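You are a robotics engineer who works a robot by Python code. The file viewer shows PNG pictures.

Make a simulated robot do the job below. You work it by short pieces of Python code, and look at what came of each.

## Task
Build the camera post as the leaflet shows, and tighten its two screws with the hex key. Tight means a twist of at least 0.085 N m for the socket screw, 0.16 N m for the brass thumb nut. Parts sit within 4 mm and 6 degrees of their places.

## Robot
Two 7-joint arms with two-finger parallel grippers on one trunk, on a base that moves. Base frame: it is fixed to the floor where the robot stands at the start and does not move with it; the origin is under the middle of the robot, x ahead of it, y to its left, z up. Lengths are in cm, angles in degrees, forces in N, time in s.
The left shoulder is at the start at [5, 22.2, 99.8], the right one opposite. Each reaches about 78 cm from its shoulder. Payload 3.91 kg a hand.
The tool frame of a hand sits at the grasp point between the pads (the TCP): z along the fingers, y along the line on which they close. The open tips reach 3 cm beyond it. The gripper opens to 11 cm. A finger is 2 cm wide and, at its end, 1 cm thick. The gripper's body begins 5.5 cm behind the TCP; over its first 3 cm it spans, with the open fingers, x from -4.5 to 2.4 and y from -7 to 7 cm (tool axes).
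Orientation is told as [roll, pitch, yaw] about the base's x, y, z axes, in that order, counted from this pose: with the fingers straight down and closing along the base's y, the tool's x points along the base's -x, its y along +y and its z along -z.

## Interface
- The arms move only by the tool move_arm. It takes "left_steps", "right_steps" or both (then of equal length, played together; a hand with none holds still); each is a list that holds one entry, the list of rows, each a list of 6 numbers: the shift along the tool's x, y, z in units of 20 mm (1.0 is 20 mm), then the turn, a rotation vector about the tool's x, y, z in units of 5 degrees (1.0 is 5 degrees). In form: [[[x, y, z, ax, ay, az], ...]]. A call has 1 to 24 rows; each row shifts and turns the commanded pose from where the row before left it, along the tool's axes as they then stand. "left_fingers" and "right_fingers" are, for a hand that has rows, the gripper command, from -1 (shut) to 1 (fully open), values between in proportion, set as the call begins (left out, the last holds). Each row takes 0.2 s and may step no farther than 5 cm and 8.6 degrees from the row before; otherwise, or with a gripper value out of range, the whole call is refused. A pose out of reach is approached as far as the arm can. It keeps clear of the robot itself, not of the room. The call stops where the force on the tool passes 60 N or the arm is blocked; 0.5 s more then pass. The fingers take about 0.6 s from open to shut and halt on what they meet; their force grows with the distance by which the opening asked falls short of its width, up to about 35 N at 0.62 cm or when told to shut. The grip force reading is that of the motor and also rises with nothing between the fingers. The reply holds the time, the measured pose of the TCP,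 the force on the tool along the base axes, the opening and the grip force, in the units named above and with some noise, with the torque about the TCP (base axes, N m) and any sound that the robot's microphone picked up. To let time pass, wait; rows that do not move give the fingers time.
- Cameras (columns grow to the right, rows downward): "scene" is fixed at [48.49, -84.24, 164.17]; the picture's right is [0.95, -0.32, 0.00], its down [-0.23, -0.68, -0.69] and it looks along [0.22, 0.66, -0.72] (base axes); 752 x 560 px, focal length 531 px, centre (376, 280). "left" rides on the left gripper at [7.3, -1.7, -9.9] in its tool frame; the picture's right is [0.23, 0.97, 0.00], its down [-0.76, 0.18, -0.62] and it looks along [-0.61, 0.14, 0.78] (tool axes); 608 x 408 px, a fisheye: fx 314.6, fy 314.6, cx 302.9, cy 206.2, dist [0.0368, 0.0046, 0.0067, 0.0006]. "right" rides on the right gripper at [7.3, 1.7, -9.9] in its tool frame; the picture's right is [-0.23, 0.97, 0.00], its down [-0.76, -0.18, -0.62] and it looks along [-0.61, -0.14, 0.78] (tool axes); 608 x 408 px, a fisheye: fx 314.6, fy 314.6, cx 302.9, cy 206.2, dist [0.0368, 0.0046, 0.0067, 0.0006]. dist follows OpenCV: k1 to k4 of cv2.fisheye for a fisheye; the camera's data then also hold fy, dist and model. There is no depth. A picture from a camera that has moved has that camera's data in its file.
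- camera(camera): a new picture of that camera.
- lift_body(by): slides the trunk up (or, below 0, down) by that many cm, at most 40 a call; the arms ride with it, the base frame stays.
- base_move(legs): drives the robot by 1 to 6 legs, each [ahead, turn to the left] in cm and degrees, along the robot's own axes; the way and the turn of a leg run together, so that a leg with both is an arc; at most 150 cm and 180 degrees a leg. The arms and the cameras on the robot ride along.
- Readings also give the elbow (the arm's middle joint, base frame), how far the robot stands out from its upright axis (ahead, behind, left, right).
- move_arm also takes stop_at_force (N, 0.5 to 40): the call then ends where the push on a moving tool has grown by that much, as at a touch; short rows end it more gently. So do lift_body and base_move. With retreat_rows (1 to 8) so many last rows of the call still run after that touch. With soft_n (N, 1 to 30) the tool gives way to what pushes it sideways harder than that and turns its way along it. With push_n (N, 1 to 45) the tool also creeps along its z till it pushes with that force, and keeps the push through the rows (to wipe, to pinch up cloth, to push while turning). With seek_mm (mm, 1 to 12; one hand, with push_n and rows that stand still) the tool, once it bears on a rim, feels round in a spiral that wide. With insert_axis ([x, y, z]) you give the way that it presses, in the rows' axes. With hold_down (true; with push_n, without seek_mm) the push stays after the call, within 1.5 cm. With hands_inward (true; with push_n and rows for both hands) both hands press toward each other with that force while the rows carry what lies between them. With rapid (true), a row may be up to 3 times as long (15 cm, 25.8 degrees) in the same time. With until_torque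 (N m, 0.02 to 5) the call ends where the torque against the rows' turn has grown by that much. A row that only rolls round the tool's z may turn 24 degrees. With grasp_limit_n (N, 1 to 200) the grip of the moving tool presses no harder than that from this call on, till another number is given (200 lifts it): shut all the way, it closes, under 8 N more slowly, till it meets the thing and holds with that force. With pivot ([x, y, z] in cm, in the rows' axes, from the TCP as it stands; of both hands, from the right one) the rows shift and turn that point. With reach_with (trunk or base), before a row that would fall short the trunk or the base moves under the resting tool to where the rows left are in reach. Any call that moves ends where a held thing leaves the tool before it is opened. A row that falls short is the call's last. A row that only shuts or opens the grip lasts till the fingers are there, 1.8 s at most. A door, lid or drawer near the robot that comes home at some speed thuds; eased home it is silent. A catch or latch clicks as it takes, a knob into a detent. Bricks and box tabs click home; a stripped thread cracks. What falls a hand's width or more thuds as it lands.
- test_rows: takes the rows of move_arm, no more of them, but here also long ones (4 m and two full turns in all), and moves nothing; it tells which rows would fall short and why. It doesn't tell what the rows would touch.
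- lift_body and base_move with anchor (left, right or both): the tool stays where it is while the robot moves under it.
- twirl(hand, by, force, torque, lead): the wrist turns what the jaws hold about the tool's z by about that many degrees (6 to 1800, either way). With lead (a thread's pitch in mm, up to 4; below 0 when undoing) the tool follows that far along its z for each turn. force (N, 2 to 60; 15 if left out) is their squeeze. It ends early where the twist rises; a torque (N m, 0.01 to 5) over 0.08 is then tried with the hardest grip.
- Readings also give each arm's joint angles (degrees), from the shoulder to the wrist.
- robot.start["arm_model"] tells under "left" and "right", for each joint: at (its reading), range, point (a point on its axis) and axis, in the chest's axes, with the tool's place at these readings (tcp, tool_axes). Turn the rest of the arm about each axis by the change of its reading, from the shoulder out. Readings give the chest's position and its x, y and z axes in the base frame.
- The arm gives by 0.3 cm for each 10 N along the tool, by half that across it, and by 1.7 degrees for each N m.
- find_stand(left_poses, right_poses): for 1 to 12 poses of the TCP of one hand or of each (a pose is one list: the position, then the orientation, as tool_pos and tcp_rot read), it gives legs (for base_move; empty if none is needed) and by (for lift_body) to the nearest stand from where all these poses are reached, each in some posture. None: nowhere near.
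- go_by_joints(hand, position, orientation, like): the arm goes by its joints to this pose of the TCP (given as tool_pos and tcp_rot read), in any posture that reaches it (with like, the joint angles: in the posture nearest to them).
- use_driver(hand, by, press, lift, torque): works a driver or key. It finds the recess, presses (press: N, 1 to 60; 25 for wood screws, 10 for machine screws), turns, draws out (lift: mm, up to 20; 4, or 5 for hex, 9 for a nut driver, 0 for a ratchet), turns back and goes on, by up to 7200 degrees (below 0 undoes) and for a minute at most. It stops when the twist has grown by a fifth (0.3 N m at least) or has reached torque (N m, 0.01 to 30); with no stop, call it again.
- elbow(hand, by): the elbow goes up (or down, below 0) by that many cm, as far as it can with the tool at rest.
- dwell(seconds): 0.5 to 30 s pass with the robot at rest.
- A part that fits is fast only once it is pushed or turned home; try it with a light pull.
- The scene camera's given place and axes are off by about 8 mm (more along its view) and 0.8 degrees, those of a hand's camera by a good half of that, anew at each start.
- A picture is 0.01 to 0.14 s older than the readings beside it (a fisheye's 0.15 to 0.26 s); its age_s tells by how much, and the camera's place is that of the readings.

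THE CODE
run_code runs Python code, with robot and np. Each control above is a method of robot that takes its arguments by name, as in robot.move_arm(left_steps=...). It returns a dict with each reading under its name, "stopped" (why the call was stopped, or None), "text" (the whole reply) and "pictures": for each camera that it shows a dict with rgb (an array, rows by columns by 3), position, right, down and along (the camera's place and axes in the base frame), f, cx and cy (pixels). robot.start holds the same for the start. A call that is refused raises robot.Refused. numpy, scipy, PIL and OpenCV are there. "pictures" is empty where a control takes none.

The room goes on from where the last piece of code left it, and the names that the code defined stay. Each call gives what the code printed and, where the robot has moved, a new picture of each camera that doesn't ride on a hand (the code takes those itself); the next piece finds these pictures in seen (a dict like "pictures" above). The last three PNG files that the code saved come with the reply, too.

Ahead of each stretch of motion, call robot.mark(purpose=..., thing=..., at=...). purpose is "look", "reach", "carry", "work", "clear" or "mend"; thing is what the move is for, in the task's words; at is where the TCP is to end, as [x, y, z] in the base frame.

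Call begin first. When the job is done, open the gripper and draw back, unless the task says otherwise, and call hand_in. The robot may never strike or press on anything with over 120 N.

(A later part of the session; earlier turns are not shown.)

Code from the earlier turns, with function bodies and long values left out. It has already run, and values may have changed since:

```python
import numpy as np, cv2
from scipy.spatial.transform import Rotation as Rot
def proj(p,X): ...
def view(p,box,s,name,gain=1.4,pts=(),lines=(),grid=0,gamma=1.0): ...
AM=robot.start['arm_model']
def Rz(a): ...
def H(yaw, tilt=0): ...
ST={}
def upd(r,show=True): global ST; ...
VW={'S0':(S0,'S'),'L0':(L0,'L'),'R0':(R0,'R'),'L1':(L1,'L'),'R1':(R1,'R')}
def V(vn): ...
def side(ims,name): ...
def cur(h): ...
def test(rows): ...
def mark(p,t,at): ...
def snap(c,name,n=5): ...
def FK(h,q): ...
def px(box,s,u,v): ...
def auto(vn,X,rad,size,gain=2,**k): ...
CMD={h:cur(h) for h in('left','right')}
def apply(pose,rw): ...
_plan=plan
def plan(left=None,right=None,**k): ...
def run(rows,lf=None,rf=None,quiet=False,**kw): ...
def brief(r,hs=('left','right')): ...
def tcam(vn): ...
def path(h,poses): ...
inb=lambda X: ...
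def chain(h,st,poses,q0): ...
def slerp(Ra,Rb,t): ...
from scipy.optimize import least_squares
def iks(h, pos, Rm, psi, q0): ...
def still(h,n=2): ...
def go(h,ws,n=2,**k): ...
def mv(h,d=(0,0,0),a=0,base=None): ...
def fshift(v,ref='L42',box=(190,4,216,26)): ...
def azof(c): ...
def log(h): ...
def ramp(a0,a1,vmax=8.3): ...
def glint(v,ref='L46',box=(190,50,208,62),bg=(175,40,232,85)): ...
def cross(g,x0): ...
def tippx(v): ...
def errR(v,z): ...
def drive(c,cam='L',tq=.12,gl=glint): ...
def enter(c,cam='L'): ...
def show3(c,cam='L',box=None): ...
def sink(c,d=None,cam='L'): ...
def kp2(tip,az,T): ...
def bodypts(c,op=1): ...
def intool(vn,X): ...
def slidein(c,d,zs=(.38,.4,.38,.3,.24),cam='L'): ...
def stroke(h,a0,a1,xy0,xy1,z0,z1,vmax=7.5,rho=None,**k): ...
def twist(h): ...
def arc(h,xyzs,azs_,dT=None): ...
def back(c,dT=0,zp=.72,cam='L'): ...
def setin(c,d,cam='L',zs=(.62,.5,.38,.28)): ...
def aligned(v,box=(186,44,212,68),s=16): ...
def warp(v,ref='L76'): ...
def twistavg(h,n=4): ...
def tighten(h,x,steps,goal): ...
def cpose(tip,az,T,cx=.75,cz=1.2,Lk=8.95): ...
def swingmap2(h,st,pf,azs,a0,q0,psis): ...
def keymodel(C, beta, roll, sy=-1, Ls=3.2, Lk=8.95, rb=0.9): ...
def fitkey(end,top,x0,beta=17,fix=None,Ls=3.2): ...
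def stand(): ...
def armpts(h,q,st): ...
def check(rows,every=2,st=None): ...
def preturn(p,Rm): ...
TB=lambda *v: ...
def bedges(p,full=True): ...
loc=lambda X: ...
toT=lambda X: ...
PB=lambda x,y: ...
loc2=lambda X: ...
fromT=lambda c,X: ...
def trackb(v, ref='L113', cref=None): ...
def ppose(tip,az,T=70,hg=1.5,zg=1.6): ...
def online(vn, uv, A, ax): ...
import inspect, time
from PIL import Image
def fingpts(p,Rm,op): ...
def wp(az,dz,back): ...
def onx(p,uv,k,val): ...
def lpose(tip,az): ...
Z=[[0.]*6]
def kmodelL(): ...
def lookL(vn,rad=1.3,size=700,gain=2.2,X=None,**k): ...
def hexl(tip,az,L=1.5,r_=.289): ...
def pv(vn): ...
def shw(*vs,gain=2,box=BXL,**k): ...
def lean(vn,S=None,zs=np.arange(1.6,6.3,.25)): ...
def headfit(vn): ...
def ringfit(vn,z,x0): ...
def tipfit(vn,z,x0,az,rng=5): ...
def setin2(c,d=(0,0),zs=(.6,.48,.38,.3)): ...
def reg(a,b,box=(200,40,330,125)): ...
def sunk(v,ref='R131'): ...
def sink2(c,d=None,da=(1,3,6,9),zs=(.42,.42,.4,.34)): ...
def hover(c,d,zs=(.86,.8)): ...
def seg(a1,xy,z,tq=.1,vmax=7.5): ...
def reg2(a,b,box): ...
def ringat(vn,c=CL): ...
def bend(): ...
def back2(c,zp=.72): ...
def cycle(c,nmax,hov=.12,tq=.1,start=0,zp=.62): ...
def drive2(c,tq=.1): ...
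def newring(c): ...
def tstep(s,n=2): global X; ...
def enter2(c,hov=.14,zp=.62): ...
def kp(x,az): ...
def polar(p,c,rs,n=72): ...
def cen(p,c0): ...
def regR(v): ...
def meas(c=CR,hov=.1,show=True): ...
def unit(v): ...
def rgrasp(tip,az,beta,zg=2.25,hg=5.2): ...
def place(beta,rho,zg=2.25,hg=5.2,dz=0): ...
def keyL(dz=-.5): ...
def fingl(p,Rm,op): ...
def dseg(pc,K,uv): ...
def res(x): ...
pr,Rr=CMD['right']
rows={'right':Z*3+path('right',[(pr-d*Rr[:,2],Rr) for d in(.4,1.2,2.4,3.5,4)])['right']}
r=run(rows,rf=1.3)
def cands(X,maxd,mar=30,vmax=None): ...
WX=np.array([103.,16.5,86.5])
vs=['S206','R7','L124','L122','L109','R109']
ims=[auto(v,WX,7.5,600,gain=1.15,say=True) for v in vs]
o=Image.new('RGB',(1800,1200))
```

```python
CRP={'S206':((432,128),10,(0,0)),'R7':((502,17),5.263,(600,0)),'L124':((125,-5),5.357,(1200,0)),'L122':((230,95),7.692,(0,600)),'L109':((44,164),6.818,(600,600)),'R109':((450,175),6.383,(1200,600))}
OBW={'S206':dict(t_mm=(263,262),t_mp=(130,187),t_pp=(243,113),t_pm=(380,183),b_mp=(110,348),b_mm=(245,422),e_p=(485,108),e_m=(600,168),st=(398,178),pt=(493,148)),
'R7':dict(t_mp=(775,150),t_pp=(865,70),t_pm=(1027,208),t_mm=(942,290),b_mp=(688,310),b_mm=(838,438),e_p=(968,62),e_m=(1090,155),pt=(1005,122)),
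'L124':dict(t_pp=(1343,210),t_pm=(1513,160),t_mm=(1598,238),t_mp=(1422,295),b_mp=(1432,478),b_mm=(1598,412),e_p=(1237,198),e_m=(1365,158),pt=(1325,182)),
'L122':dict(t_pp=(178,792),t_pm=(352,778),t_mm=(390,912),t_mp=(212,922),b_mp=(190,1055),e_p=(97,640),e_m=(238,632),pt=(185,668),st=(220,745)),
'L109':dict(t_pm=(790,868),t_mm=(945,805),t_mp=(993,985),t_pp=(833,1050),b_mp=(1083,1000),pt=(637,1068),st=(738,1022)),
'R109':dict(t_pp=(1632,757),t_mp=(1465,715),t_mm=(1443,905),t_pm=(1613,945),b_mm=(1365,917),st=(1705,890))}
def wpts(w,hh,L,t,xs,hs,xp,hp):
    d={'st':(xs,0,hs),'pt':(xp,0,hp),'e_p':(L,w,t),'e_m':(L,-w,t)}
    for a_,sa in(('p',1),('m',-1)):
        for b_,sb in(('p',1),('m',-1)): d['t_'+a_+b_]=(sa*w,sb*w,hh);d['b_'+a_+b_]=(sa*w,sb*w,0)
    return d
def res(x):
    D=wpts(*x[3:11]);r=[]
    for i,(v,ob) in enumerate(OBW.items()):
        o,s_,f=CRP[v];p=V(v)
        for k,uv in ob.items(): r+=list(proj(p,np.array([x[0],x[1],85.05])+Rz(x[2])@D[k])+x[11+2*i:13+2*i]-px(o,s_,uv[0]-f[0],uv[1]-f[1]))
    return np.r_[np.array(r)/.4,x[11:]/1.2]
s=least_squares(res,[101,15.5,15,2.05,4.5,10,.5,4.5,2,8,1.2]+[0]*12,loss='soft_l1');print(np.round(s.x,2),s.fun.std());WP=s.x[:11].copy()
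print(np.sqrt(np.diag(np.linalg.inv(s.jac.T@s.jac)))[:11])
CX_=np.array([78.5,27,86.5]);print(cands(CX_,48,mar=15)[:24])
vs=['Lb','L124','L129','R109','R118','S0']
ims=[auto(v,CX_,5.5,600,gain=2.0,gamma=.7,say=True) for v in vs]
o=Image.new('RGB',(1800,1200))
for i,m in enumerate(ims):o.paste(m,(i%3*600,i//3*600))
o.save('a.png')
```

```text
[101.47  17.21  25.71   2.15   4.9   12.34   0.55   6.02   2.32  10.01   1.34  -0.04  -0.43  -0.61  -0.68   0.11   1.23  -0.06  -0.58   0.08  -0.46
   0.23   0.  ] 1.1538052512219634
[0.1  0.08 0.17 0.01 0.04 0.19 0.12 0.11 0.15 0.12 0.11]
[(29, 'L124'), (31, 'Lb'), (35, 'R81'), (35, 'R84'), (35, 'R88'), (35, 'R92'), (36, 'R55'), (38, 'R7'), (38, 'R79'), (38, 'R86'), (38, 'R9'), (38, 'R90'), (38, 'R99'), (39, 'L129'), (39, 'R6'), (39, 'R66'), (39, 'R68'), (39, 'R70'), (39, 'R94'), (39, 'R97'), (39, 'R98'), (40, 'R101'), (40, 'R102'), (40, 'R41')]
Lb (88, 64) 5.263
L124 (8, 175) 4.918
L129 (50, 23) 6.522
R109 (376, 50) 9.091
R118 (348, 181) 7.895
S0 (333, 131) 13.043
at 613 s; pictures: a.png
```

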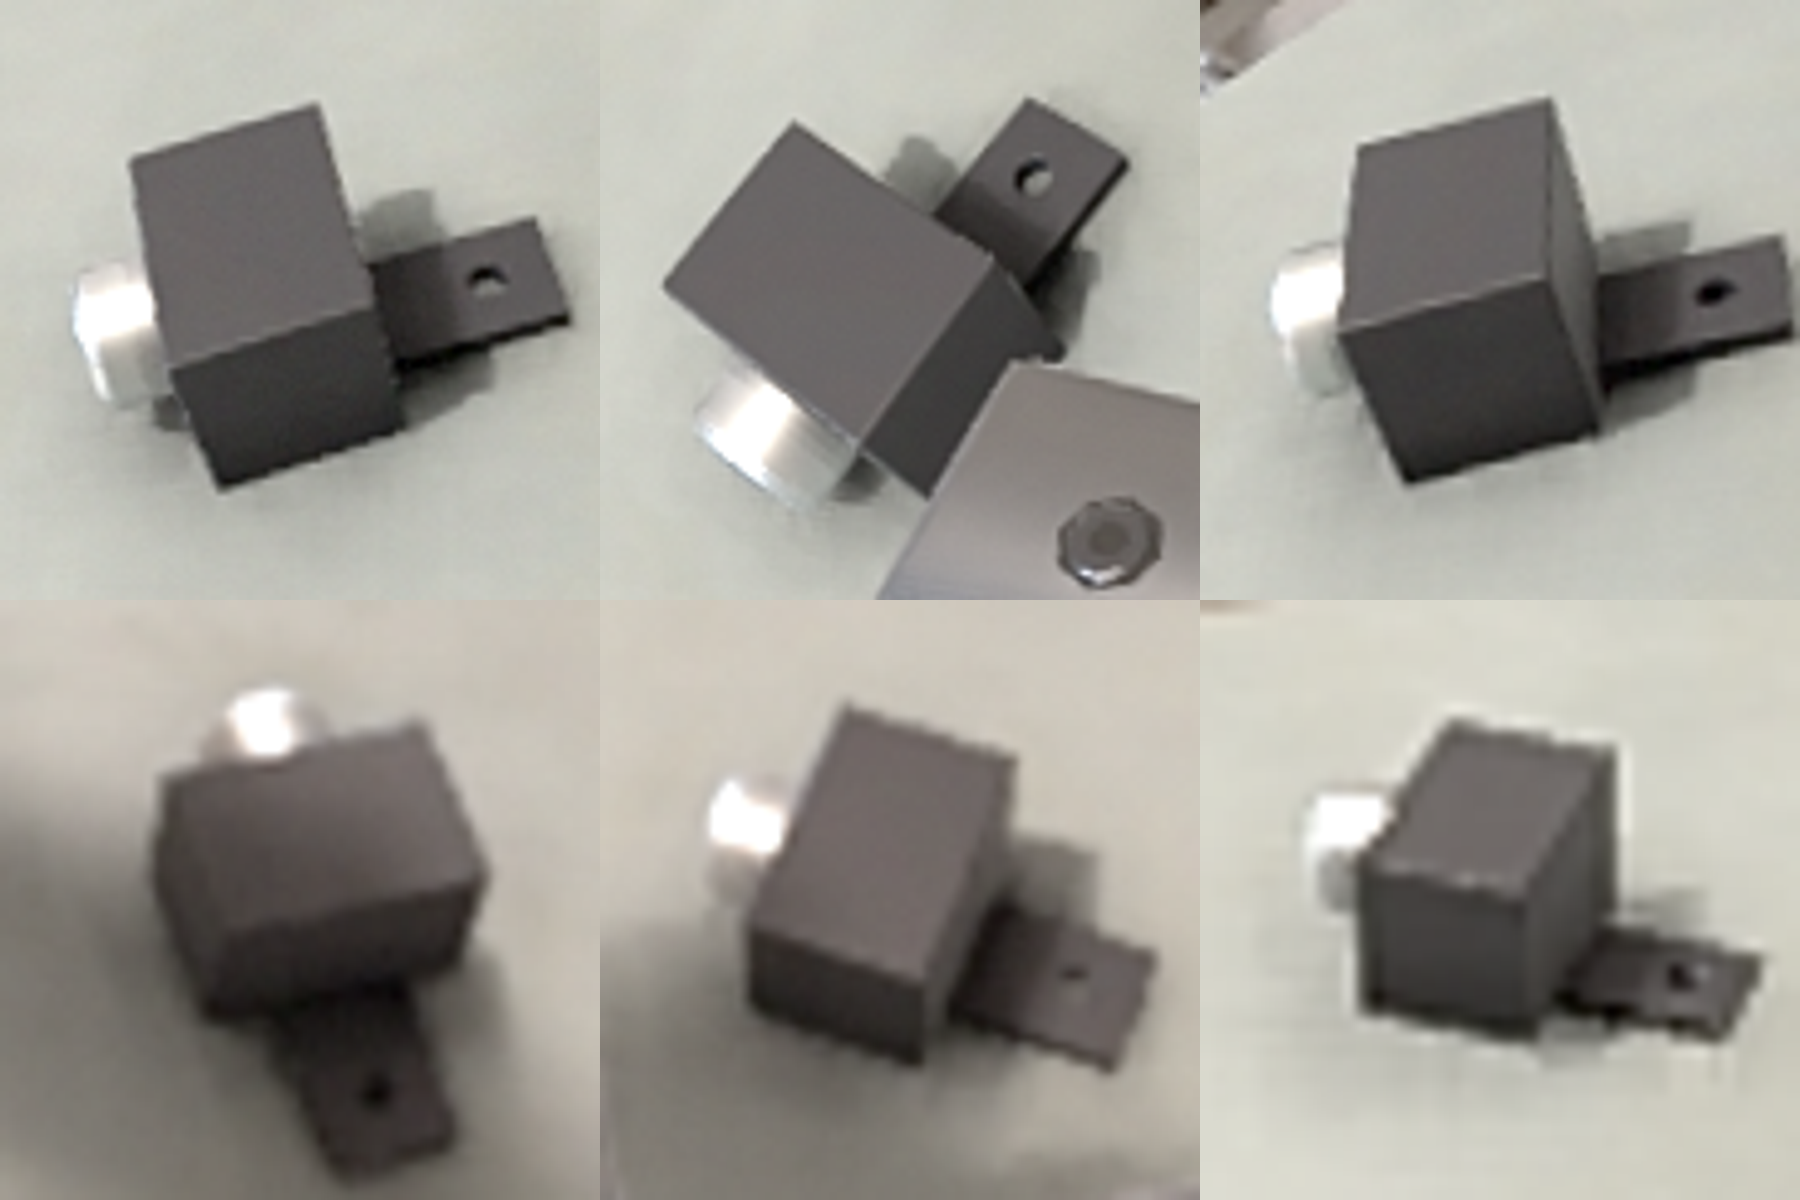

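```python
CRC={'Lb':((88,64),5.263,(0,0)),'L124':((8,175),4.918,(600,0)),'L129':((50,23),6.522,(1200,0)),'R118':((348,181),7.895,(600,600)),'S0':((333,131),13.043,(1200,600))}
OBC={'Lb':dict(t2m=(130,160),t1m=(318,102),t1p=(368,305),t2p=(172,368),b2p=(220,492),b1p=(403,428),em=(535,217),ep=(570,313),ho=(487,280)),
'L124':dict(t2m=(663,285),t1m=(795,120),t1p=(993,255),t2p=(862,443),em=(1028,97),ep=(1128,157),ho=(1034,177)),
'L129':dict(t2m=(1360,145),t1m=(1552,98),t1p=(1545,278),t2p=(1338,330),b2p=(1408,487),b1p=(1600,435),em=(1783,235),ep=(1795,325),ho=(1713,290)),
'R118':dict(t2m=(845,703),t1m=(1018,760),t1p=(922,982),t2p=(748,930),b2p=(750,1007),b1p=(922,1065),em=(1158,955),ep=(1115,1068),ho=(1073,975)),
'S0':dict(t2m=(1452,718),t1m=(1615,748),t1p=(1527,900),t2p=(1358,868),b2p=(1362,1012),b1p=(1535,1040),em=(1762,957),ep=(1725,1035),ho=(1685,975))}
def cpts(x1,x2,wb,hb,lt,wt,tt):
    d={'ho':(0,0,tt),'em':(-lt,-wt,tt),'ep':(-lt,wt,tt)}
    for a_,xa in(('1',x1),('2',x2)):
        for b_,sb in(('p',1),('m',-1)): d['t'+a_+b_]=(xa,sb*wb,hb);d['b'+a_+b_]=(xa,sb*wb,0)
    return d
def res(x):
    D=cpts(*x[3:10]);r=[]
    for i,(v,ob) in enumerate(OBC.items()):
        o,s_,f=CRC[v];p=V(v)
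        for k,uv in ob.items(): r+=list(proj(p,np.array([x[0],x[1],85.05])+Rz(x[2])@D[k])+x[10+2*i:12+2*i]-px(o,s_,uv[0]-f[0],uv[1]-f[1]))
    return np.r_[np.array(r)/.4,x[10:]/1.2]
s=least_squares(res,[81.5,25,140,2.3,5.8,2.4,3.4,1.3,1.3,.3]+[0]*10,loss='soft_l1');print(np.round(s.x,2),s.fun.std());CP=s.x[:10].copy()
print(np.sqrt(np.diag(np.linalg.inv(s.jac.T@s.jac)))[:10])
SX=np.array([65.3,-58.5,88]);NX=np.array([69.6,-9.2,85.8]);KX=np.array([80.5,-29,85.6])
print('sleeve',cands(SX,70,mar=15)[:8]);print('nut',cands(NX,30,mar=15)[:12]);print('cap',cands(KX,36,mar=15)[:12])
ims=[auto('S206',SX,5,600,gain=1.6,say=True),auto('S206',NX,2.5,600,gain=1.4,say=True),auto('S0',KX,4,600,gain=2.4,gamma=.7,say=True),auto('L124',NX,2.5,600,gain=1.4,say=True),auto('L130',KX,4,600,gain=2.4,gamma=.7,say=True),auto('L129',KX,4,600,gain=2.4,gamma=.7,say=True)]
o=Image.new('RGB',(1800,1200))
for i,m in enumerate(ims):o.paste(m,(i%3*600,i//3*600))
o.save('a.png')
```

```text
[ 81.32  25.1  142.09   2.22   5.69   2.54   3.44   1.28   1.31   0.34  -0.74  -0.66   0.08   0.54   0.8   -1.43  -0.13   0.38   0.13  -0.31] 0.9695574128675924
[0.09 0.09 0.22 0.03 0.03 0.02 0.04 0.03 0.02 0.05]
sleeve [(19, 'R3'), (22, 'R4'), (27, 'R2'), (44, 'R1'), (59, 'L19'), (63, 'R0')]
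nut [(19, 'L21'), (19, 'L22'), (24, 'L20'), (26, 'L29'), (26, 'L30'), (26, 'L31'), (26, 'L32'), (26, 'L34'), (28, 'L72'), (28, 'L73'), (28, 'L74'), (29, 'L71')]
cap [(18, 'R205'), (19, 'R204'), (20, 'R206'), (21, 'R36'), (21, 'R37'), (21, 'R38'), (22, 'L21'), (22, 'L22'), (22, 'R21'), (22, 'R22'), (23, 'R35'), (24, 'R18')]
S206 (407, 454) 8.824
S206 (352, 246) 21.429
S0 (430, 295) 13.043
L124 (445, 240) 12.5
L130 (429, 216) 10.345
L129 (509, 296) 9.091
at 613 s; pictures: a.png
```

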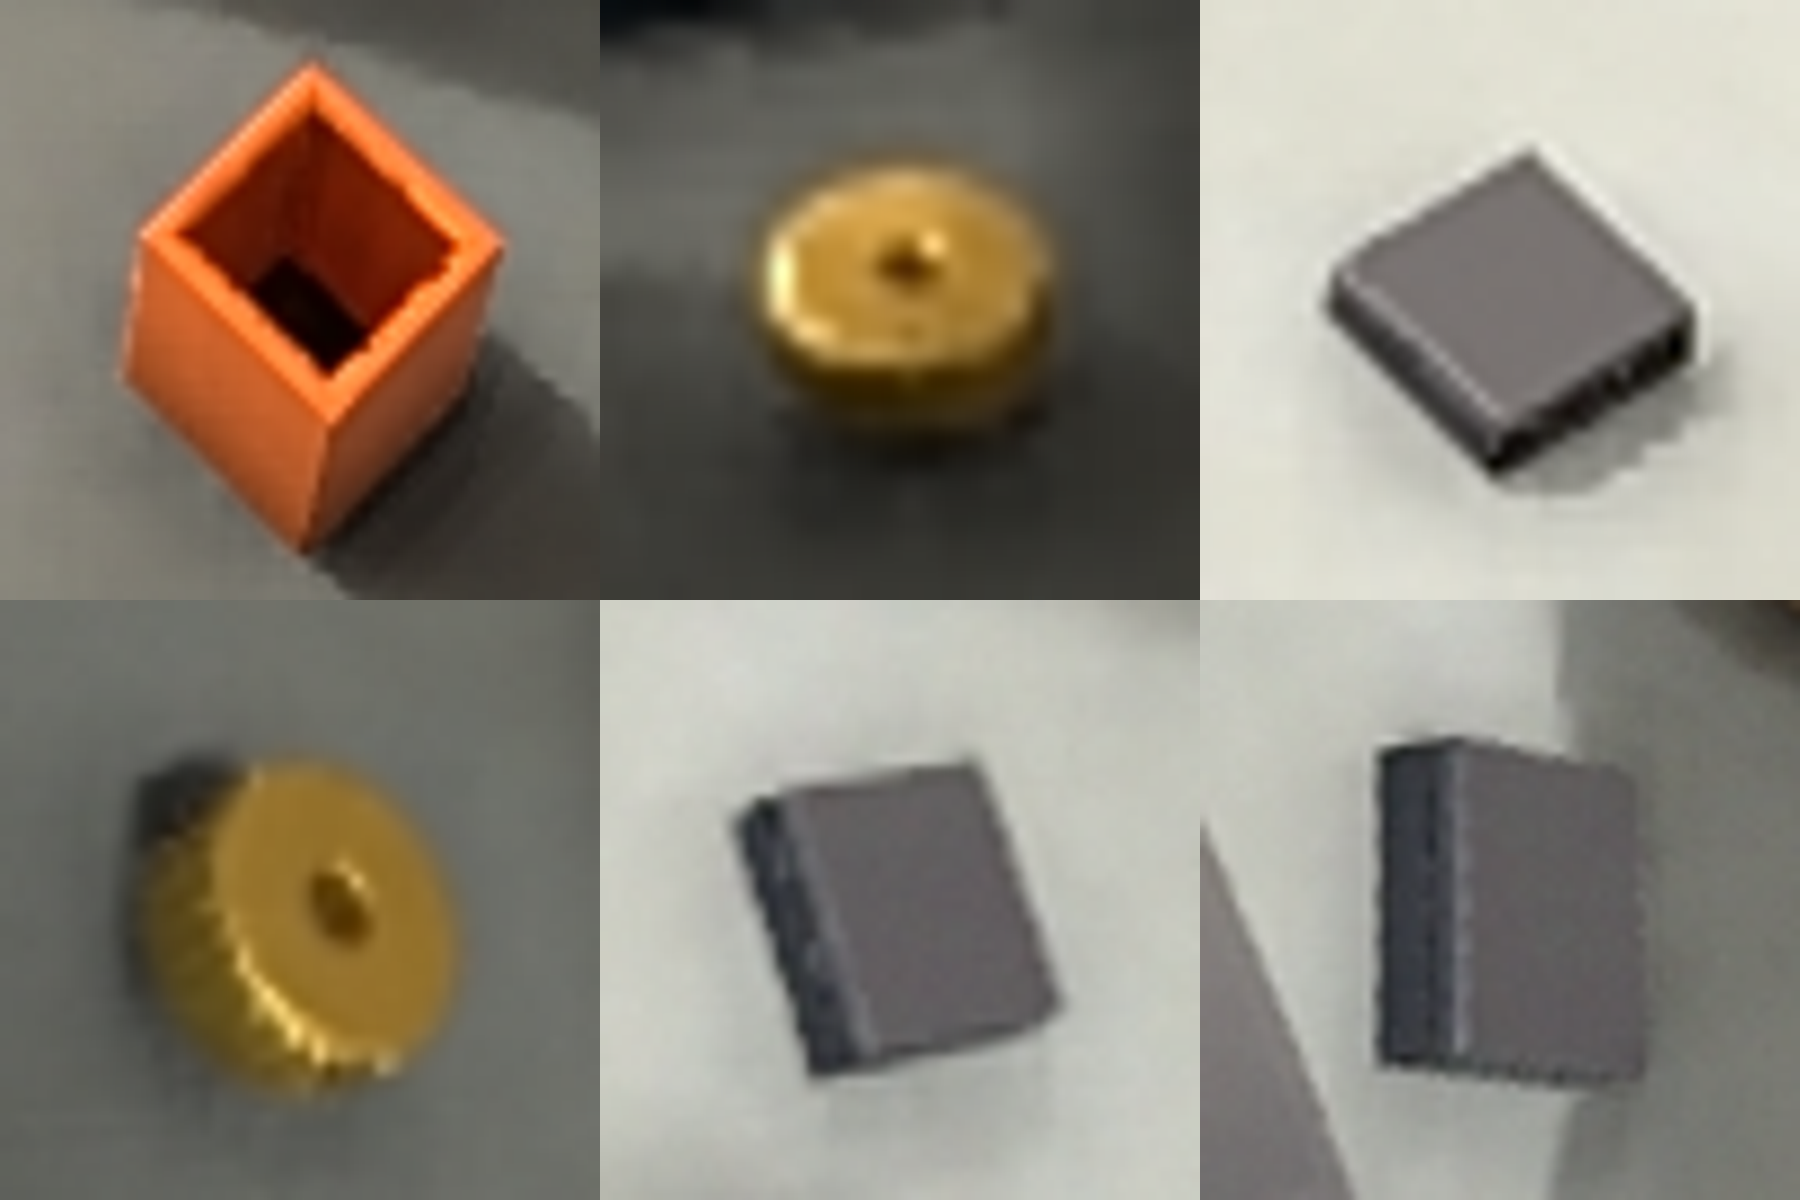

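```python
SLC=np.array([65.27,-58.53]);SLY=25.4
def gp(pt,az,T,zg=1.2): Rm=H(az,-T);return np.array(pt,float)-zg*Rm[:,2],Rm
SEED={'right':[np.array([100,40,-85,90,-40,70,0.]),np.array([60,40,-40,90,30,60,0.])],'left':[np.array([100,40,-85,90,-40,70,0.]),np.array([60,40,-40,90,30,60,0.])]}
def feas(h,st,pose,psis=(-10,15,40,65)):
    x,y,hd,cz=st;Q=Rz(-hd);best=(-99,None,None)
    for psi in psis:
        for q0 in SEED[h][:1]:
            q,e,el,m,j=iks(h,Q@(pose[0]-[x,y,cz]),Q@pose[1],psi,q0)
            if e>.1:continue
            q[6]=(q[6]+180)%360-180;rg=np.array(AM[h]['range']);mm=np.minimum(q-rg[:,0],rg[:,1]-q);mm[1]=min(mm[1],95-q[1]);mm[3]=min(mm[3],q[3]-12)
            E=Rz(hd)@el+[x,y,cz]
            if E[2]<96 and E[0]>52:continue
            if mm.min()>best[0]:best=(mm.min(),np.round(q),psi)
    return best
P2=np.array([72.99,5.28])
def tasks():
    T={}
    T['slv R']=('right',[gp([*SLC,89.5],205.4,55),gp([*P2,113.5],266.45,55),gp([*P2,96.5],266.45,55)])
    for t in(0,20):T['wh L%d'%t]=('left',[gp([101.47,17.21,88.7],205.7,t,2),gp([*P2,112.5],-3.55,t,2),gp([*P2,101.7],-3.55,t,2)])
    for t in(25,45):T['wh R%d'%t]=('right',[gp([101.47,17.21,88.7],205.7,t,2),gp([*P2,112.5],-3.55,t,2),gp([*P2,101.7],-3.55,t,2)])
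    T['cam L']=('left',[gp([78.2,27.5,87],142,25,1.8),gp([63,5.9,103],176.45,25,1.8)])
    for h_ in('left','right'):T['nut '+h_[0]]=(h_,[gp([69.6,-9.2,85.5],176,0,2.7),gp([67,5.65,101],206,0,2.7),gp([67,5.65,99.5],146,0,2.7)])
    T['cap R']=('right',[gp([80.5,-29,85.5],198,0,2.7),gp([*P2,109],176.45,0,2.7)])
    return T
TK=tasks();t0=time.time()
for bx,by,hd in((34,-14.5,30),(34,-14.5,10),(34,-14.5,-5),(34,-14.5,-20),(39,-14.5,-10)):
    print('stand',bx,by,hd)
    for n,(h_,ps) in TK.items():
        print('   %-8s'%n,' | '.join('z%d '%cz+' '.join('%3d'%feas(h_,(bx,by,hd,cz),p_,(15,55))[0] for p_ in ps) for cz in(100,112,123)))
    if time.time()-t0>200:break
```

```text
stand 34 -14.5 30
   slv R    z100 -99  31  20 | z112 -75  24  18 | z123 -71  18   0
   wh L0    z100 -99   2  11 | z112 -99  12  24 | z123 -99  24  31
   wh L20   z100 -99 -99 -99 | z112 -99   0   6 | z123 -99   6  16
   wh R25   z100 -99  -6  11 | z112 -99  11  24 | z123 -99  25  35
   wh R45   z100  21 -99   7 | z112  16   7  17 | z123 -99  17  25
   cam L    z100  39  28 | z112  39  14 | z123  40  11
   nut l    z100  14  21  22 | z112  12  26  28 | z123   8  37  38
   nut r    z100  19  23  24 | z112  18  26  26 | z123  26  35  23
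   cap R    z100 -22  14 | z112 -10  18 | z123  16  28
stand 34 -14.5 10
   slv R    z100 -99  40  38 | z112 -46  42  37 | z123 -42  36  30
   wh L0    z100 -99  11  13 | z112 -99  15  26 | z123 -99  27  36
   wh L20   z100 -99  -9   8 | z112 -99   8  11 | z123 -99  11  22
   wh R25   z100 -99 -99 -99 | z112 -99 -99   5 | z123 -99   5   7
   wh R45   z100 -99 -99 -99 | z112 -99 -99 -99 | z123 -99 -99 -99
   cam L    z100  16  15 | z112  28   0 | z123  33  -5
   nut l    z100  30  14  16 | z112  35  26  25 | z123  31  22  22
   nut r    z100  30   8   9 | z112  36  11  11 | z123  31  11  11
   cap R    z100  30 -99 | z112  33   9 | z123  35  12
stand 34 -14.5 -5
   slv R    z100 -88  22  26 | z112 -20  26  24 | z123 -18  26  21
   wh L0    z100 -99   0  14 | z112 -99  16  26 | z123 -99  26  22
   wh L20   z100  35  -4   0 | z112  38   2  14 | z123  27  15  25
   wh R25   z100 -99 -99 -99 | z112 -99 -99 -99 | z123 -99 -99 -99
   wh R45   z100 -99 -99 -99 | z112 -99 -99 -99 | z123 -99 -99 -99
   cam L    z100 -54 -12 | z112 -55 -11 | z123 -35 -17
   nut l    z100  26  15  16 | z112  25  13  12 | z123  29   9   9
   nut r    z100  23 -12 -11 | z112  21  -6  -6 | z123  17  -6  -7
   cap R    z100  28 -99 | z112  38 -20 | z123  35 -10
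stand 34 -14.5 -20
   slv R    z100 -48   2   8 | z112  -4   7   6 | z123  17   7   3
   wh L0    z100  19  -8 -12 | z112  26 -12 -18 | z123  11 -18 -20
   wh L20   z100  18 -12   2 | z112  30   4   0 | z123  34   0   8
   wh R25   z100 -99 -99 -99 | z112 -99 -99 -99 | z123 -99 -99 -99
   wh R45   z100 -99 -99 -99 | z112 -99 -99 -99 | z123 -99 -99 -99
   cam L    z100 -93 -61 | z112 -24 -55 | z123 -20 -66
   nut l    z100  13 -28 -29 | z112  12 -33 -36 | z123  20 -47 -46
   nut r    z100   6 -99 -99 | z112   4 -26 -26 | z123   0 -25 -26
   cap R    z100  26 -99 | z112  26 -99 | z123  22 -99
stand 39 -14.5 -10
   slv R    z100 -89  19  22 | z112 -21  22  20 | z123 -19  21  16
   wh L0    z100  21   1   6 | z112  33   6  11 | z123  28  11   7
   wh L20   z100  26 -10   4 | z112  33   5  18 | z123  42  18  23
   wh R25   z100 -99 -99 -99 | z112 -99 -99 -99 | z123 -99 -99 -99
   wh R45   z100 -99 -99 -99 | z112 -99 -99 -99 | z123 -99 -99 -99
   cam L    z100 -81 -43 | z112 -16 -48 | z123 -12 -31
   nut l    z100  12  -7  -7 | z112  11   0  -1 | z123  20  -5  -5
   nut r    z100  18 -12 -11 | z112  16 -10 -10 | z123  12 -11 -12
   cap R    z100  29 -99 | z112  38 -16 | z123  33 -12
at 613 s; pictures: none, as the robot has not moved
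```

```python
SEED['right']=[np.array([100,40,-85,90,-40,70,0.]),np.array([60,70,-40,90,30,60,0.]),np.array([100,70,-85,110,-100,60,90.])]
def feas(h,st,pose,psis=(-10,15,40,65),ns=1):
    x,y,hd,cz=st;Q=Rz(-hd);best=(-99,None,None)
    for psi in psis:
        for q0 in SEED[h][:ns]:
            q,e,el,m,j=iks(h,Q@(pose[0]-[x,y,cz]),Q@pose[1],psi,q0)
            if e>.1:continue
            q=(q+180)%360-180;rg=np.array(AM[h]['range']);mm=np.minimum(q-rg[:,0],rg[:,1]-q);mm[1]=min(mm[1],105-q[1]);mm[3]=min(mm[3],q[3]-12)
            E=Rz(hd)@el+[x,y,cz]
            if E[2]<96 and E[0]>52:continue
            if mm.min()>best[0]:best=(mm.min(),np.round(q),psi)
    return best
p_,R_,pts=FK('right',np.array(ST['right_joint angles']));print('wrist length',np.linalg.norm(pts[5]-p_),'shoulder',pts[1],ST['chest position'])
for bx,by,hd in((34,-14.5,30),(34,-14.5,15),(34,-14.5,0),(26,-17,10),(24,-17,0)):
    print('stand',bx,by,hd)
    for az in(205.4,115.4,295.4,25.4):
        print('   az',az,' | '.join('T%d '%T+' '.join('%3d'%feas('right',(bx,by,hd,cz),gp([*SLC,89.8],az,T,2),(10,45,75),1)[0] for cz in(100,112,123)) for T in(30,40)))
```

```text
wrist length 19.000007145766908 shoulder [ 49.55 -30.98  97.3 ] [34.16, -14.19, 97.3]
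stand 34 -14.5 30
   az 205.4 T30 -39 -59 -43 | T40 -37 -55 -39
   az 115.4 T30 -41 -51 -47 | T40 -39 -51 -42
   az 295.4 T30 -34 -32 -29 | T40 -30 -27 -25
   az 25.4 T30 -47 -22  -1 | T40 -47  -3  -1
stand 34 -14.5 15
   az 205.4 T30 -42 -38 -35 | T40 -39 -42 -39
   az 115.4 T30 -48  -4   2 | T40 -46  -4  -4
   az 295.4 T30  -7   0  11 | T40  -4   3   6
   az 25.4 T30  -2   2  -7 | T40   1  -4  -7
stand 34 -14.5 0
   az 205.4 T30 -54   0   6 | T40 -21  -2   0
   az 115.4 T30 -87 -11  -9 | T40 -12 -16 -24
   az 295.4 T30  -1  -7  23 | T40  -3  15  22
   az 25.4 T30  -6  -6  -7 | T40 -12  -6  -7
stand 26 -17 10
   az 205.4 T30 -53   0  10 | T40 -22  -3   0
   az 115.4 T30  -6  -9 -17 | T40 -10 -14 -25
   az 295.4 T30   2  -3  23 | T40   0  16  22
   az 25.4 T30  -6  -7  -7 | T40 -13  -7  -3
stand 24 -17 0
   az 205.4 T30   0   8 -15 | T40  -1   4 -13
   az 115.4 T30  15  25  29 | T40  13  20  18
   az 295.4 T30  10  21  29 | T40   4  13  19
   az 25.4 T30  -6  -3   0 | T40  -3   0   3
at 613 s; pictures: none, as the robot has not moved
```

```python
def ride(pose,st0,st1):
    Q=Rz(st1[2]-st0[2]);return Q@(pose[0]-[st0[0],st0[1],st0[3]])+[st1[0],st1[1],st1[3]],Q@pose[1]
def simpath(h,st,start,W,q0,every=3,show=True,**k):
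    rows=_plan(**{h:W},start={h:start},**k)[h];c=start;q=np.array(q0,float);rg=np.array(AM[h]['range']);worst=99;emax=0;log=[]
    for i,rw in enumerate(rows):
        c=apply(c,[rw]);o=chain(h,st,[c],q)[0];q=o[0];emax=max(emax,o[1]);m=np.minimum(q-rg[:,0],rg[:,1]-q);worst=min(worst,m.min())
        if i%every==0 or i==len(rows)-1: log.append((np.round(c[0]),np.round(q)))
    if show:
        for l in log:print('    ',*l)
    return q,worst,emax,len(rows)
st0=stand();q0=ST['right_joint angles']
for hd in(0,-8,-15,-22):
    st1=(st0[0],st0[1],hd,122);s_=ride(CMD['right'],st0,st1)
    for az in(205.4,295.4):
        g=gp([*SLC,89.8],az,40,2);q,w,e,n=simpath('right',st1,s_,[(g[0]+[0,0,9],g[1]),g],q0,show=False)
        print(hd,az,np.round(q),'margin',round(w),'err',round(e,2),'rows',n,'best',feas('right',st1,g,(10,30,50,75),3))
```

```text
0 205.4 [ 42. 109. -91. 114. -22.  11. -88.] margin 21 err 0.0 rows 13 best (np.float64(2.202304169010006), array([ 157.,   60.,  131.,  114.,   75.,   27., -170.]), 75)
0 295.4 [  47.   79.  -70.   73.  -58.   91. -130.] margin 13 err 0.0 rows 22 best (np.float64(21.974033006096477), array([  37.,   78.,  -56.,   73.,  -61.,   93., -128.]), 10)
-8 205.4 [ 20.  99. -62. 112. -52.  13. -57.] margin 22 err 0.0 rows 13 best (np.float64(6.79650567530939), array([ 41.,  98., -80., 112., -61.,  16., -49.]), 30)
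-8 295.4 [  63.   66.  -83.   66.  -60.   94. -129.] margin 13 err 0.0 rows 23 best (np.float64(23.559091093981195), array([  89.,   64., -123.,   66.,  -43.,   85., -136.]), 30)
-15 205.4 [ 22.  87. -53. 109. -78.  26. -36.] margin 23 err 0.0 rows 14 best (np.float64(22.821350626992967), array([-12.,  82., -14., 109., -84.,  32., -34.]), 10)
-15 295.4 [  70.   54.  -89.   58.  -61.   96. -130.] margin 13 err 0.0 rows 24 best (np.float64(25.510701216734745), array([  86.,   51., -121.,   58.,  -42.,   88., -137.]), 30)
-22 205.4 [ 37.  75. -59. 104. -86.  36. -32.] margin 23 err 0.0 rows 15 best (np.float64(28.27685168828623), array([ 54.,  77., -79., 104., -82.,  31., -33.]), 10)
-22 295.4 [  73.   40.  -92.   47.  -61.   99. -133.] margin 11 err 0.0 rows 25 best (np.float64(23.0734822263463), array([  84.,   38., -120.,   47.,  -40.,   92., -139.]), 30)
at 613 s; pictures: none, as the robot has not moved
```

```python
g=gp([*SLC,89.8],205.4,40,2);mark('reach','orange sleeve',g[0])
r=upd(robot.lift_body(by=24.5),False);brief(r,['left','right']);print(r['chest position'])
r=upd(robot.base_move(legs=[[0,-48]]),False);brief(r,['left','right']);print(r['robot x, y, heading'],r['chest position'])
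for k in CMD:CMD[k]=cur(k)
WR=[(g[0]+[3,7,15],slerp(CMD['right'][1],g[1],.7)),(g[0]-3*g[1][:,2]+[0,0,5],g[1])]
rows=plan(right=WR);test({'right':rows['right']+path('right',[WR[-1],g])['right'][1:]});check(rows,3)
```

```text
t 616.9 stopped: None
  left [70.05, -3.24, 132.22] [-0.7, 65.4, -180.1] F [-0.5, -0.1, -1.5] T [-0.01, 0.0, -0.01] op 2.65 gf 0.0 
    q [151.6, 14.9, -101.9, 118.9, -104.5, 54.6, 94.5] elb [37.13, 19.68, 147.32]
  right [84.49, -17.64, 116.61] [-22.1, -9.4, -172.9] F [-0.9, -0.8, -0.3] T [-0.02, -0.01, -0.02] op 1.32 gf 0.0 
    q [114.8, 67.5, -98.1, 99.1, -58.4, 89.5, 59.1] elb [73.45, -48.13, 126.92]
[34.08, -14.28, 121.62]
t 619.7 stopped: None
  left [66.62, -33.28, 132.3] [-0.6, 65.5, 132.7] F [0.2, 0.1, 0.3] T [0.01, -0.02, -0.02] op 2.65 gf 0.1 
    q [151.6, 15.0, -101.8, 118.8, -104.4, 54.6, 94.3] elb [60.85, 6.89, 147.31]
  right [65.69, -53.65, 116.53] [-22.0, -9.2, 139.9] F [-0.6, 0.0, -0.2] T [-0.02, 0.02, 0.01] op 1.32 gf 0.0 
    q [114.7, 67.4, -98.0, 99.0, -58.4, 89.6, 59.1] elb [35.66, -66.12, 126.96]
[34.18, -14.23, -17.4] [34.07, -14.28, 121.63]
{'right': 13} every row is in reach
0 r [ 66. -53. 116.] elb [ 36. -66. 125.] post 52 e0.0 arms 13
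3 r [ 67. -52. 113.] elb [ 35. -67. 123.] post 52 e0.0 arms 12
6 r [ 67. -52. 108.] elb [ 32. -67. 120.] post 50 e0.0 arms 16
9 r [ 64. -56. 101.] elb [ 26. -66. 121.] post 52 e0.0 arms 20
11 r [ 62. -60.  99.] elb [ 24. -66. 123.] post 52 e0.0 arms 20
{'right': array([ 36.,  94., -55., 114., -73.,  35., -34.])}
at 620 s; pictures: scene
```

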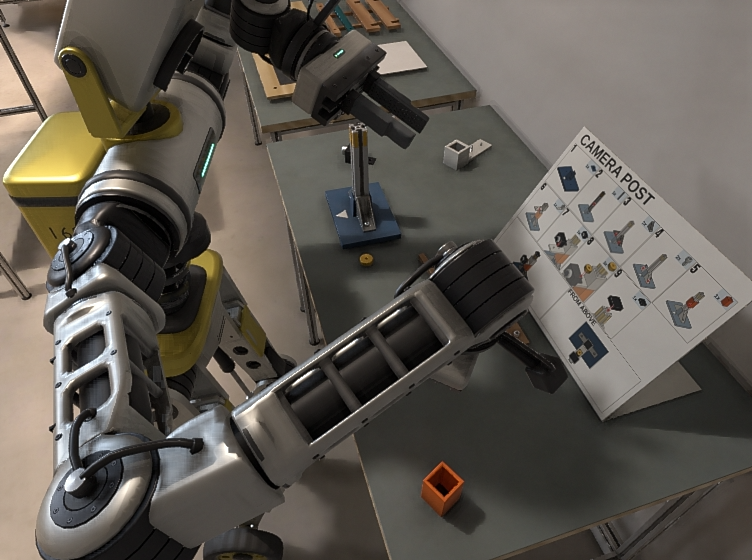

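```python
e_=Rz(205.4)@[1,0,0];g=gp(np.r_[SLC,89.8]+.6*e_,205.4,40,2)
WR=[(g[0]+[3,5,15],slerp(CMD['right'][1],g[1],.75)),(g[0]+[0,0,4.2],g[1])]
rows=plan(right=WR);rows['right']+=Z
r=run(rows,rf=6.2);snap('R','R207',6);snap('S','S207',6)
def sqs(c,yaw,w,z): return [[np.r_[c[:2],0]+Rz(yaw)@[a*w,b*w,z] for a,b in((1,1),(1,-1),(-1,-1),(-1,1),(1,1))]]
def slvl(c,yaw,z0,w=2.05,wi=1.58,hh=6): return sqs(c,yaw,w,z0+hh)+sqs(c,yaw,wi,z0+hh)+sqs(c,yaw,wi,z0)
side([view(V('R207'),(200,80,420,300),4,None,1.5,lines=slvl(SLC,SLY,85.05),grid=20),view(V('R207'),(200,80,420,300),4,None,1.5,grid=20)],'a.png')
```

```text
t 622.6 stopped: None
  right [63.67, -58.98, 95.67] [-0.1, 40.0, -154.9] F [0.2, -0.5, 0.4] T [0.0, 0.01, 0.02] op 6.22 gf 0.1 
    q [84.3, 88.2, -107.0, 112.3, -78.6, 32.1, -30.7] elb [25.74, -66.23, 120.89]
  err right [0.1  0.36 0.14] [ 0.07  0.03 -0.24]
at 623 s; pictures: scene, a.png
```

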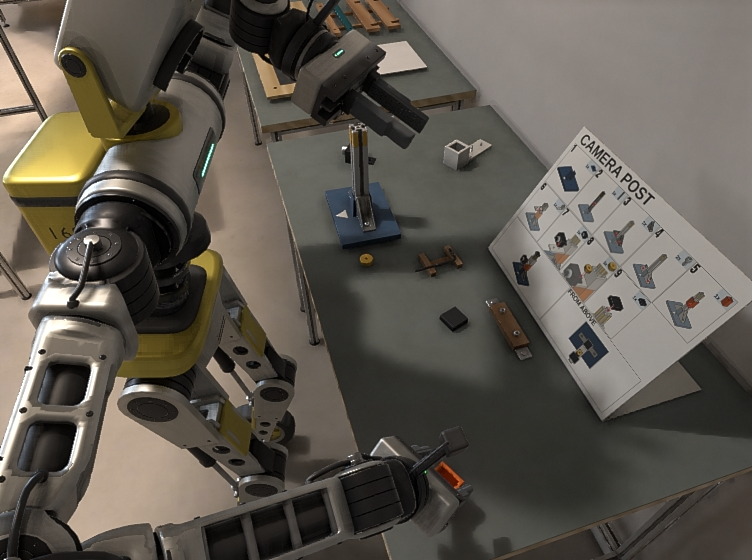

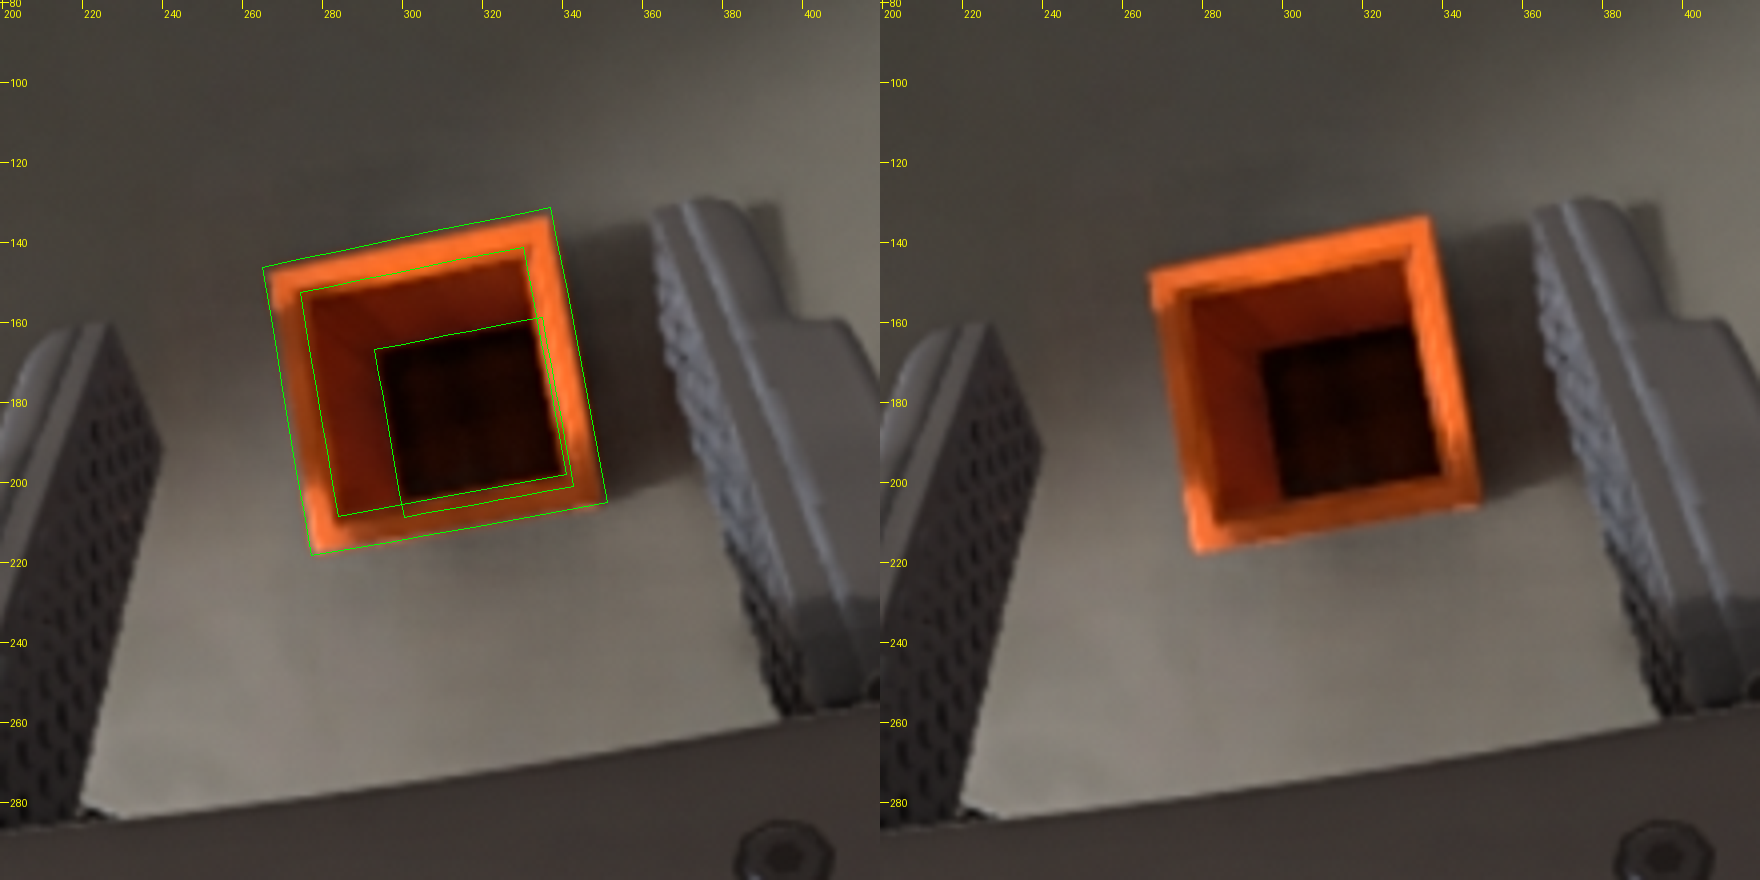

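```python
g=(g[0]+[-.05,-.08,0],g[1]);rows=plan(right=[g],vs=2);r=run(rows,quiet=True)
r=run({'right':Z*2},rf=0,grasp_limit_n=25)
snap('R','R208',6)
side([view(V('R208'),(200,80,420,300),4,None,1.5,lines=slvl(SLC,SLY,85.05,2.0,1.58),grid=20),view(V('R208'),(200,80,420,300),4,None,1.5,grid=20)],'a.png')
```

```text
t 625.4 stopped: None
  right [63.55, -59.17, 91.32] [-0.2, 39.9, -154.9] F [0.3, -0.5, -0.7] T [0.0, 0.01, -0.01] op 3.95 gf 21.3 
    q [78.9, 84.9, -109.6, 108.4, -76.7, 24.8, -35.2] elb [27.36, -66.56, 120.38]
  err right [ 0.03  0.25 -0.01] [ 0.1   0.16 -0.17]
at 625 s; pictures: scene, a.png
```

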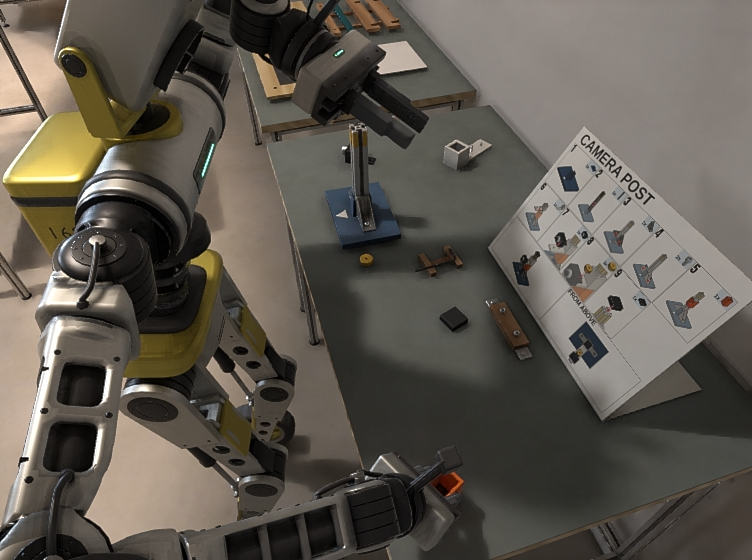

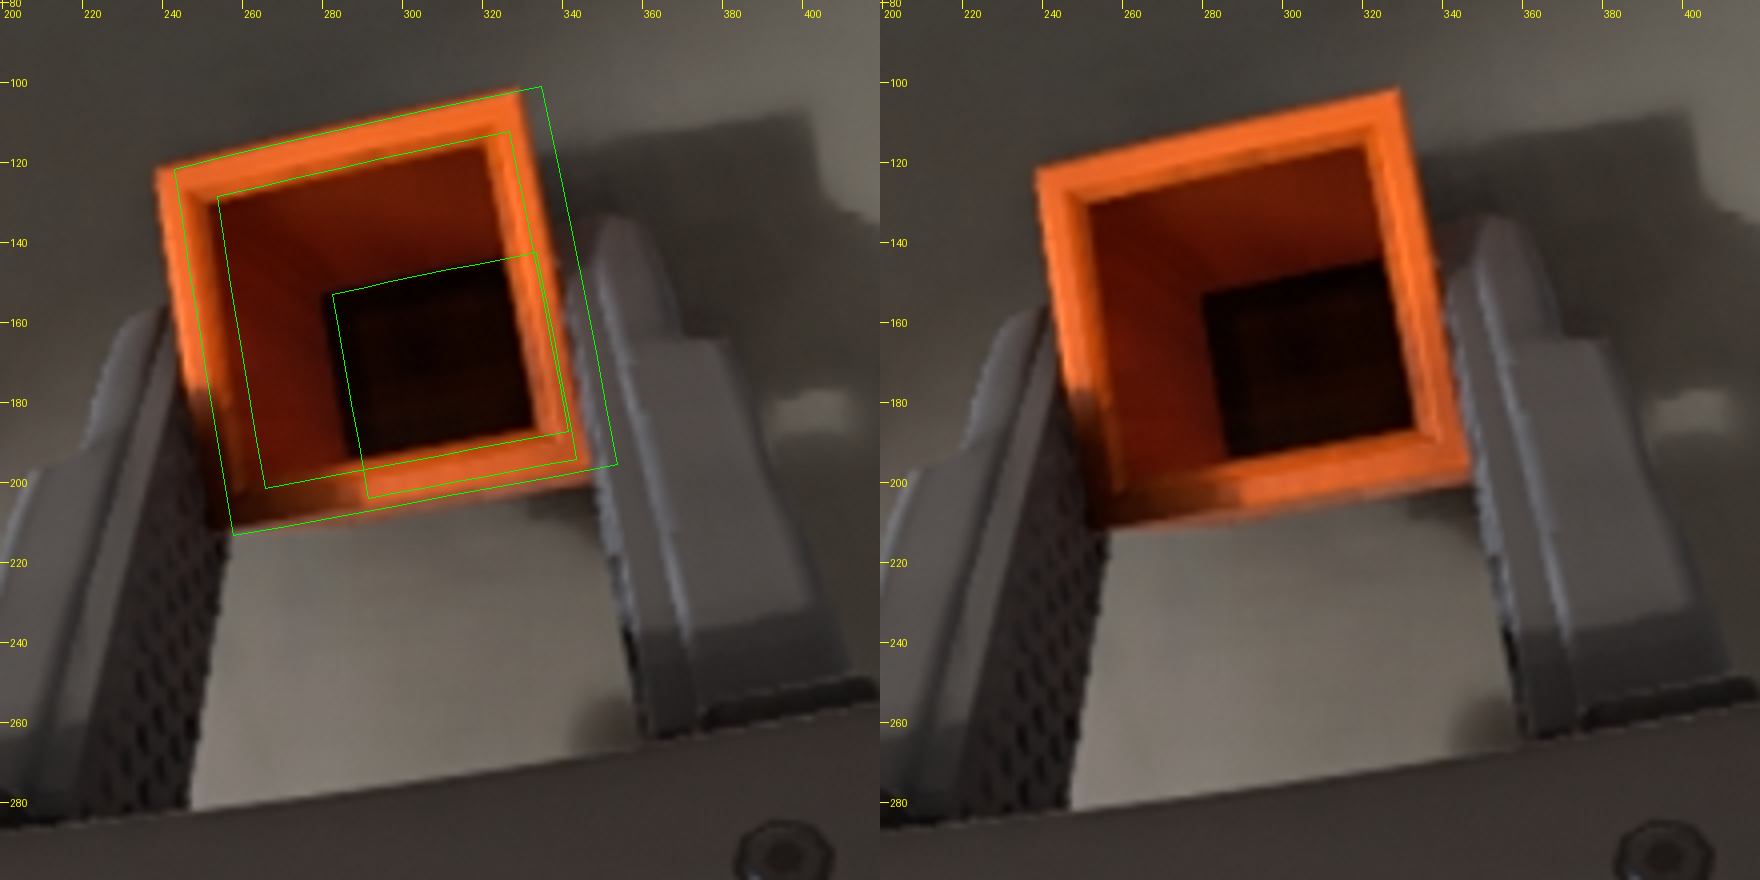

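```python
tc=tcam('R208');pr,Rr=cur('right')
# sleeve frame in the tool: origin at the bottom centre, x toward the hand, z up
S0p=Rr.T@(np.r_[SLC,85.05]-pr);S0R=Rr.T@Rz(205.4)
def sframe(x): return S0p+x[:3],Rot.from_rotvec(x[3:6],degrees=True).as_matrix()@S0R
cr=lambda u,v:px((200,80),4,u-880,v)
ob=[((-1,-1,'o'),cr(1035,168)),((-1,1,'o'),cr(1398,88)),((1,1,'o'),cr(1470,481)),((-1,-1,'b'),cr(1203,295)),((-1,-1,'i'),cr(1087,205)),((-1,1,'i'),cr(1365,143)),((1,1,'i'),cr(1417,426))]
def res(x):
    p,Rm=sframe(x);w,wi=x[6:8];r=[]
    for (a,b,k),uv in ob:
        X={'o':[a*w,b*w,6],'i':[a*wi,b*wi,5.8],'b':[a*wi,b*wi,.2]}[k];r+=list((proj(tc,p+Rm@X)-uv)/.6)
    return np.r_[r,x[:3]/[.3,.3,.3],x[3:6]/.7,(w-2.0)/.03,(wi-1.55)/.05,p[1]/.08]
s=least_squares(res,np.r_[np.zeros(6),2,1.55]);print(np.round(s.x,2),np.round(s.fun,1));SLT=sframe(s.x);print(SLT[0],np.degrees(np.arccos(-SLT[1][2,2])))
def objpose(OT,p,yaw): Rm=Rz(yaw)@OT[1].T;return np.array(p,float)-Rm@OT[0],Rm
def objnow(h,OT,c=None): p,Rm=c or cur(h);return p+Rm@OT[0],Rm@OT[1]
TK={'slv':('right',[objpose(SLT,[*P2,109],266.45),objpose(SLT,[*P2,92],266.45)]),
'wh45':('right',[gp([101.47,17.21,88.7],205.7,45,2),gp([*P2,112.5],-3.55,45,2),gp([*P2,101.7],-3.55,45,2)]),
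'cam':('left',[gp([78.2,27.5,87],142,30,1.8),gp([63,5.9,103],176.45,30,1.8)]),
'nut r':('right',[gp([69.6,-9.2,85.5],176,0,2.7),gp([67,5.65,101],206,0,2.7),gp([67,5.65,99.5],146,0,2.7)]),
'cap':('right',[gp([80.5,-29,85.5],198,0,2.7),gp([80.5,-29,85.5],288,0,2.7),gp([*P2,109],176.45,0,2.7),gp([*P2,109],266.45,0,2.7)])}
for hd in(29,35):
    print(hd)
    for n,(h_,ps) in TK.items():
        print('   %-6s'%n,' | '.join('z%d '%cz+' '.join('%3d'%feas(h_,(34.1,-14.3,hd,cz),p_,(5,30,55))[0] for p_ in ps) for cz in(104,113,121.6)))
```

```text
[-0.01 -0.12 -0.06 -0.83 -0.07  0.27  2.01  1.52] [-1.1  0.   1.3 -0.1  0.6 -3.8 -0.2 -0.2 -0.1  0.1 -0.1  1.4 -0.6  2.8 -0.  -0.4 -0.2 -1.2 -0.1  0.4  0.4 -0.6  0.6]
[-2.63  0.05  5.92] 39.979077183582554
29
   slv    z104  43  25 | z113  33  23 | z121  25  25
   wh45   z104  20  -6  11 | z113  12   9  21 | z121 -99  19  25
   cam    z104  50  18 | z113  51   9 | z121  48   6
   nut r  z104  18  26  28 | z113  19  33  30 | z121  25  31  26
   cap    z104   3   3  21  21 | z113  21  21  26  26 | z121  27  27  35  35
35
   slv    z104  40  20 | z113  27  17 | z121  20  20
   wh45   z104  34   0  16 | z113  32  14  25 | z121  16  23  24
   cam    z104  49  22 | z113  47  13 | z121  38  11
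   nut r  z104  12  27  29 | z113  13  37  27 | z121  20  31  22
   cap    z104 -11 -11  16  17 | z113  10  10  27  27 | z121 -25  24  32  32
at 625 s; pictures: none, as the robot has not moved
```

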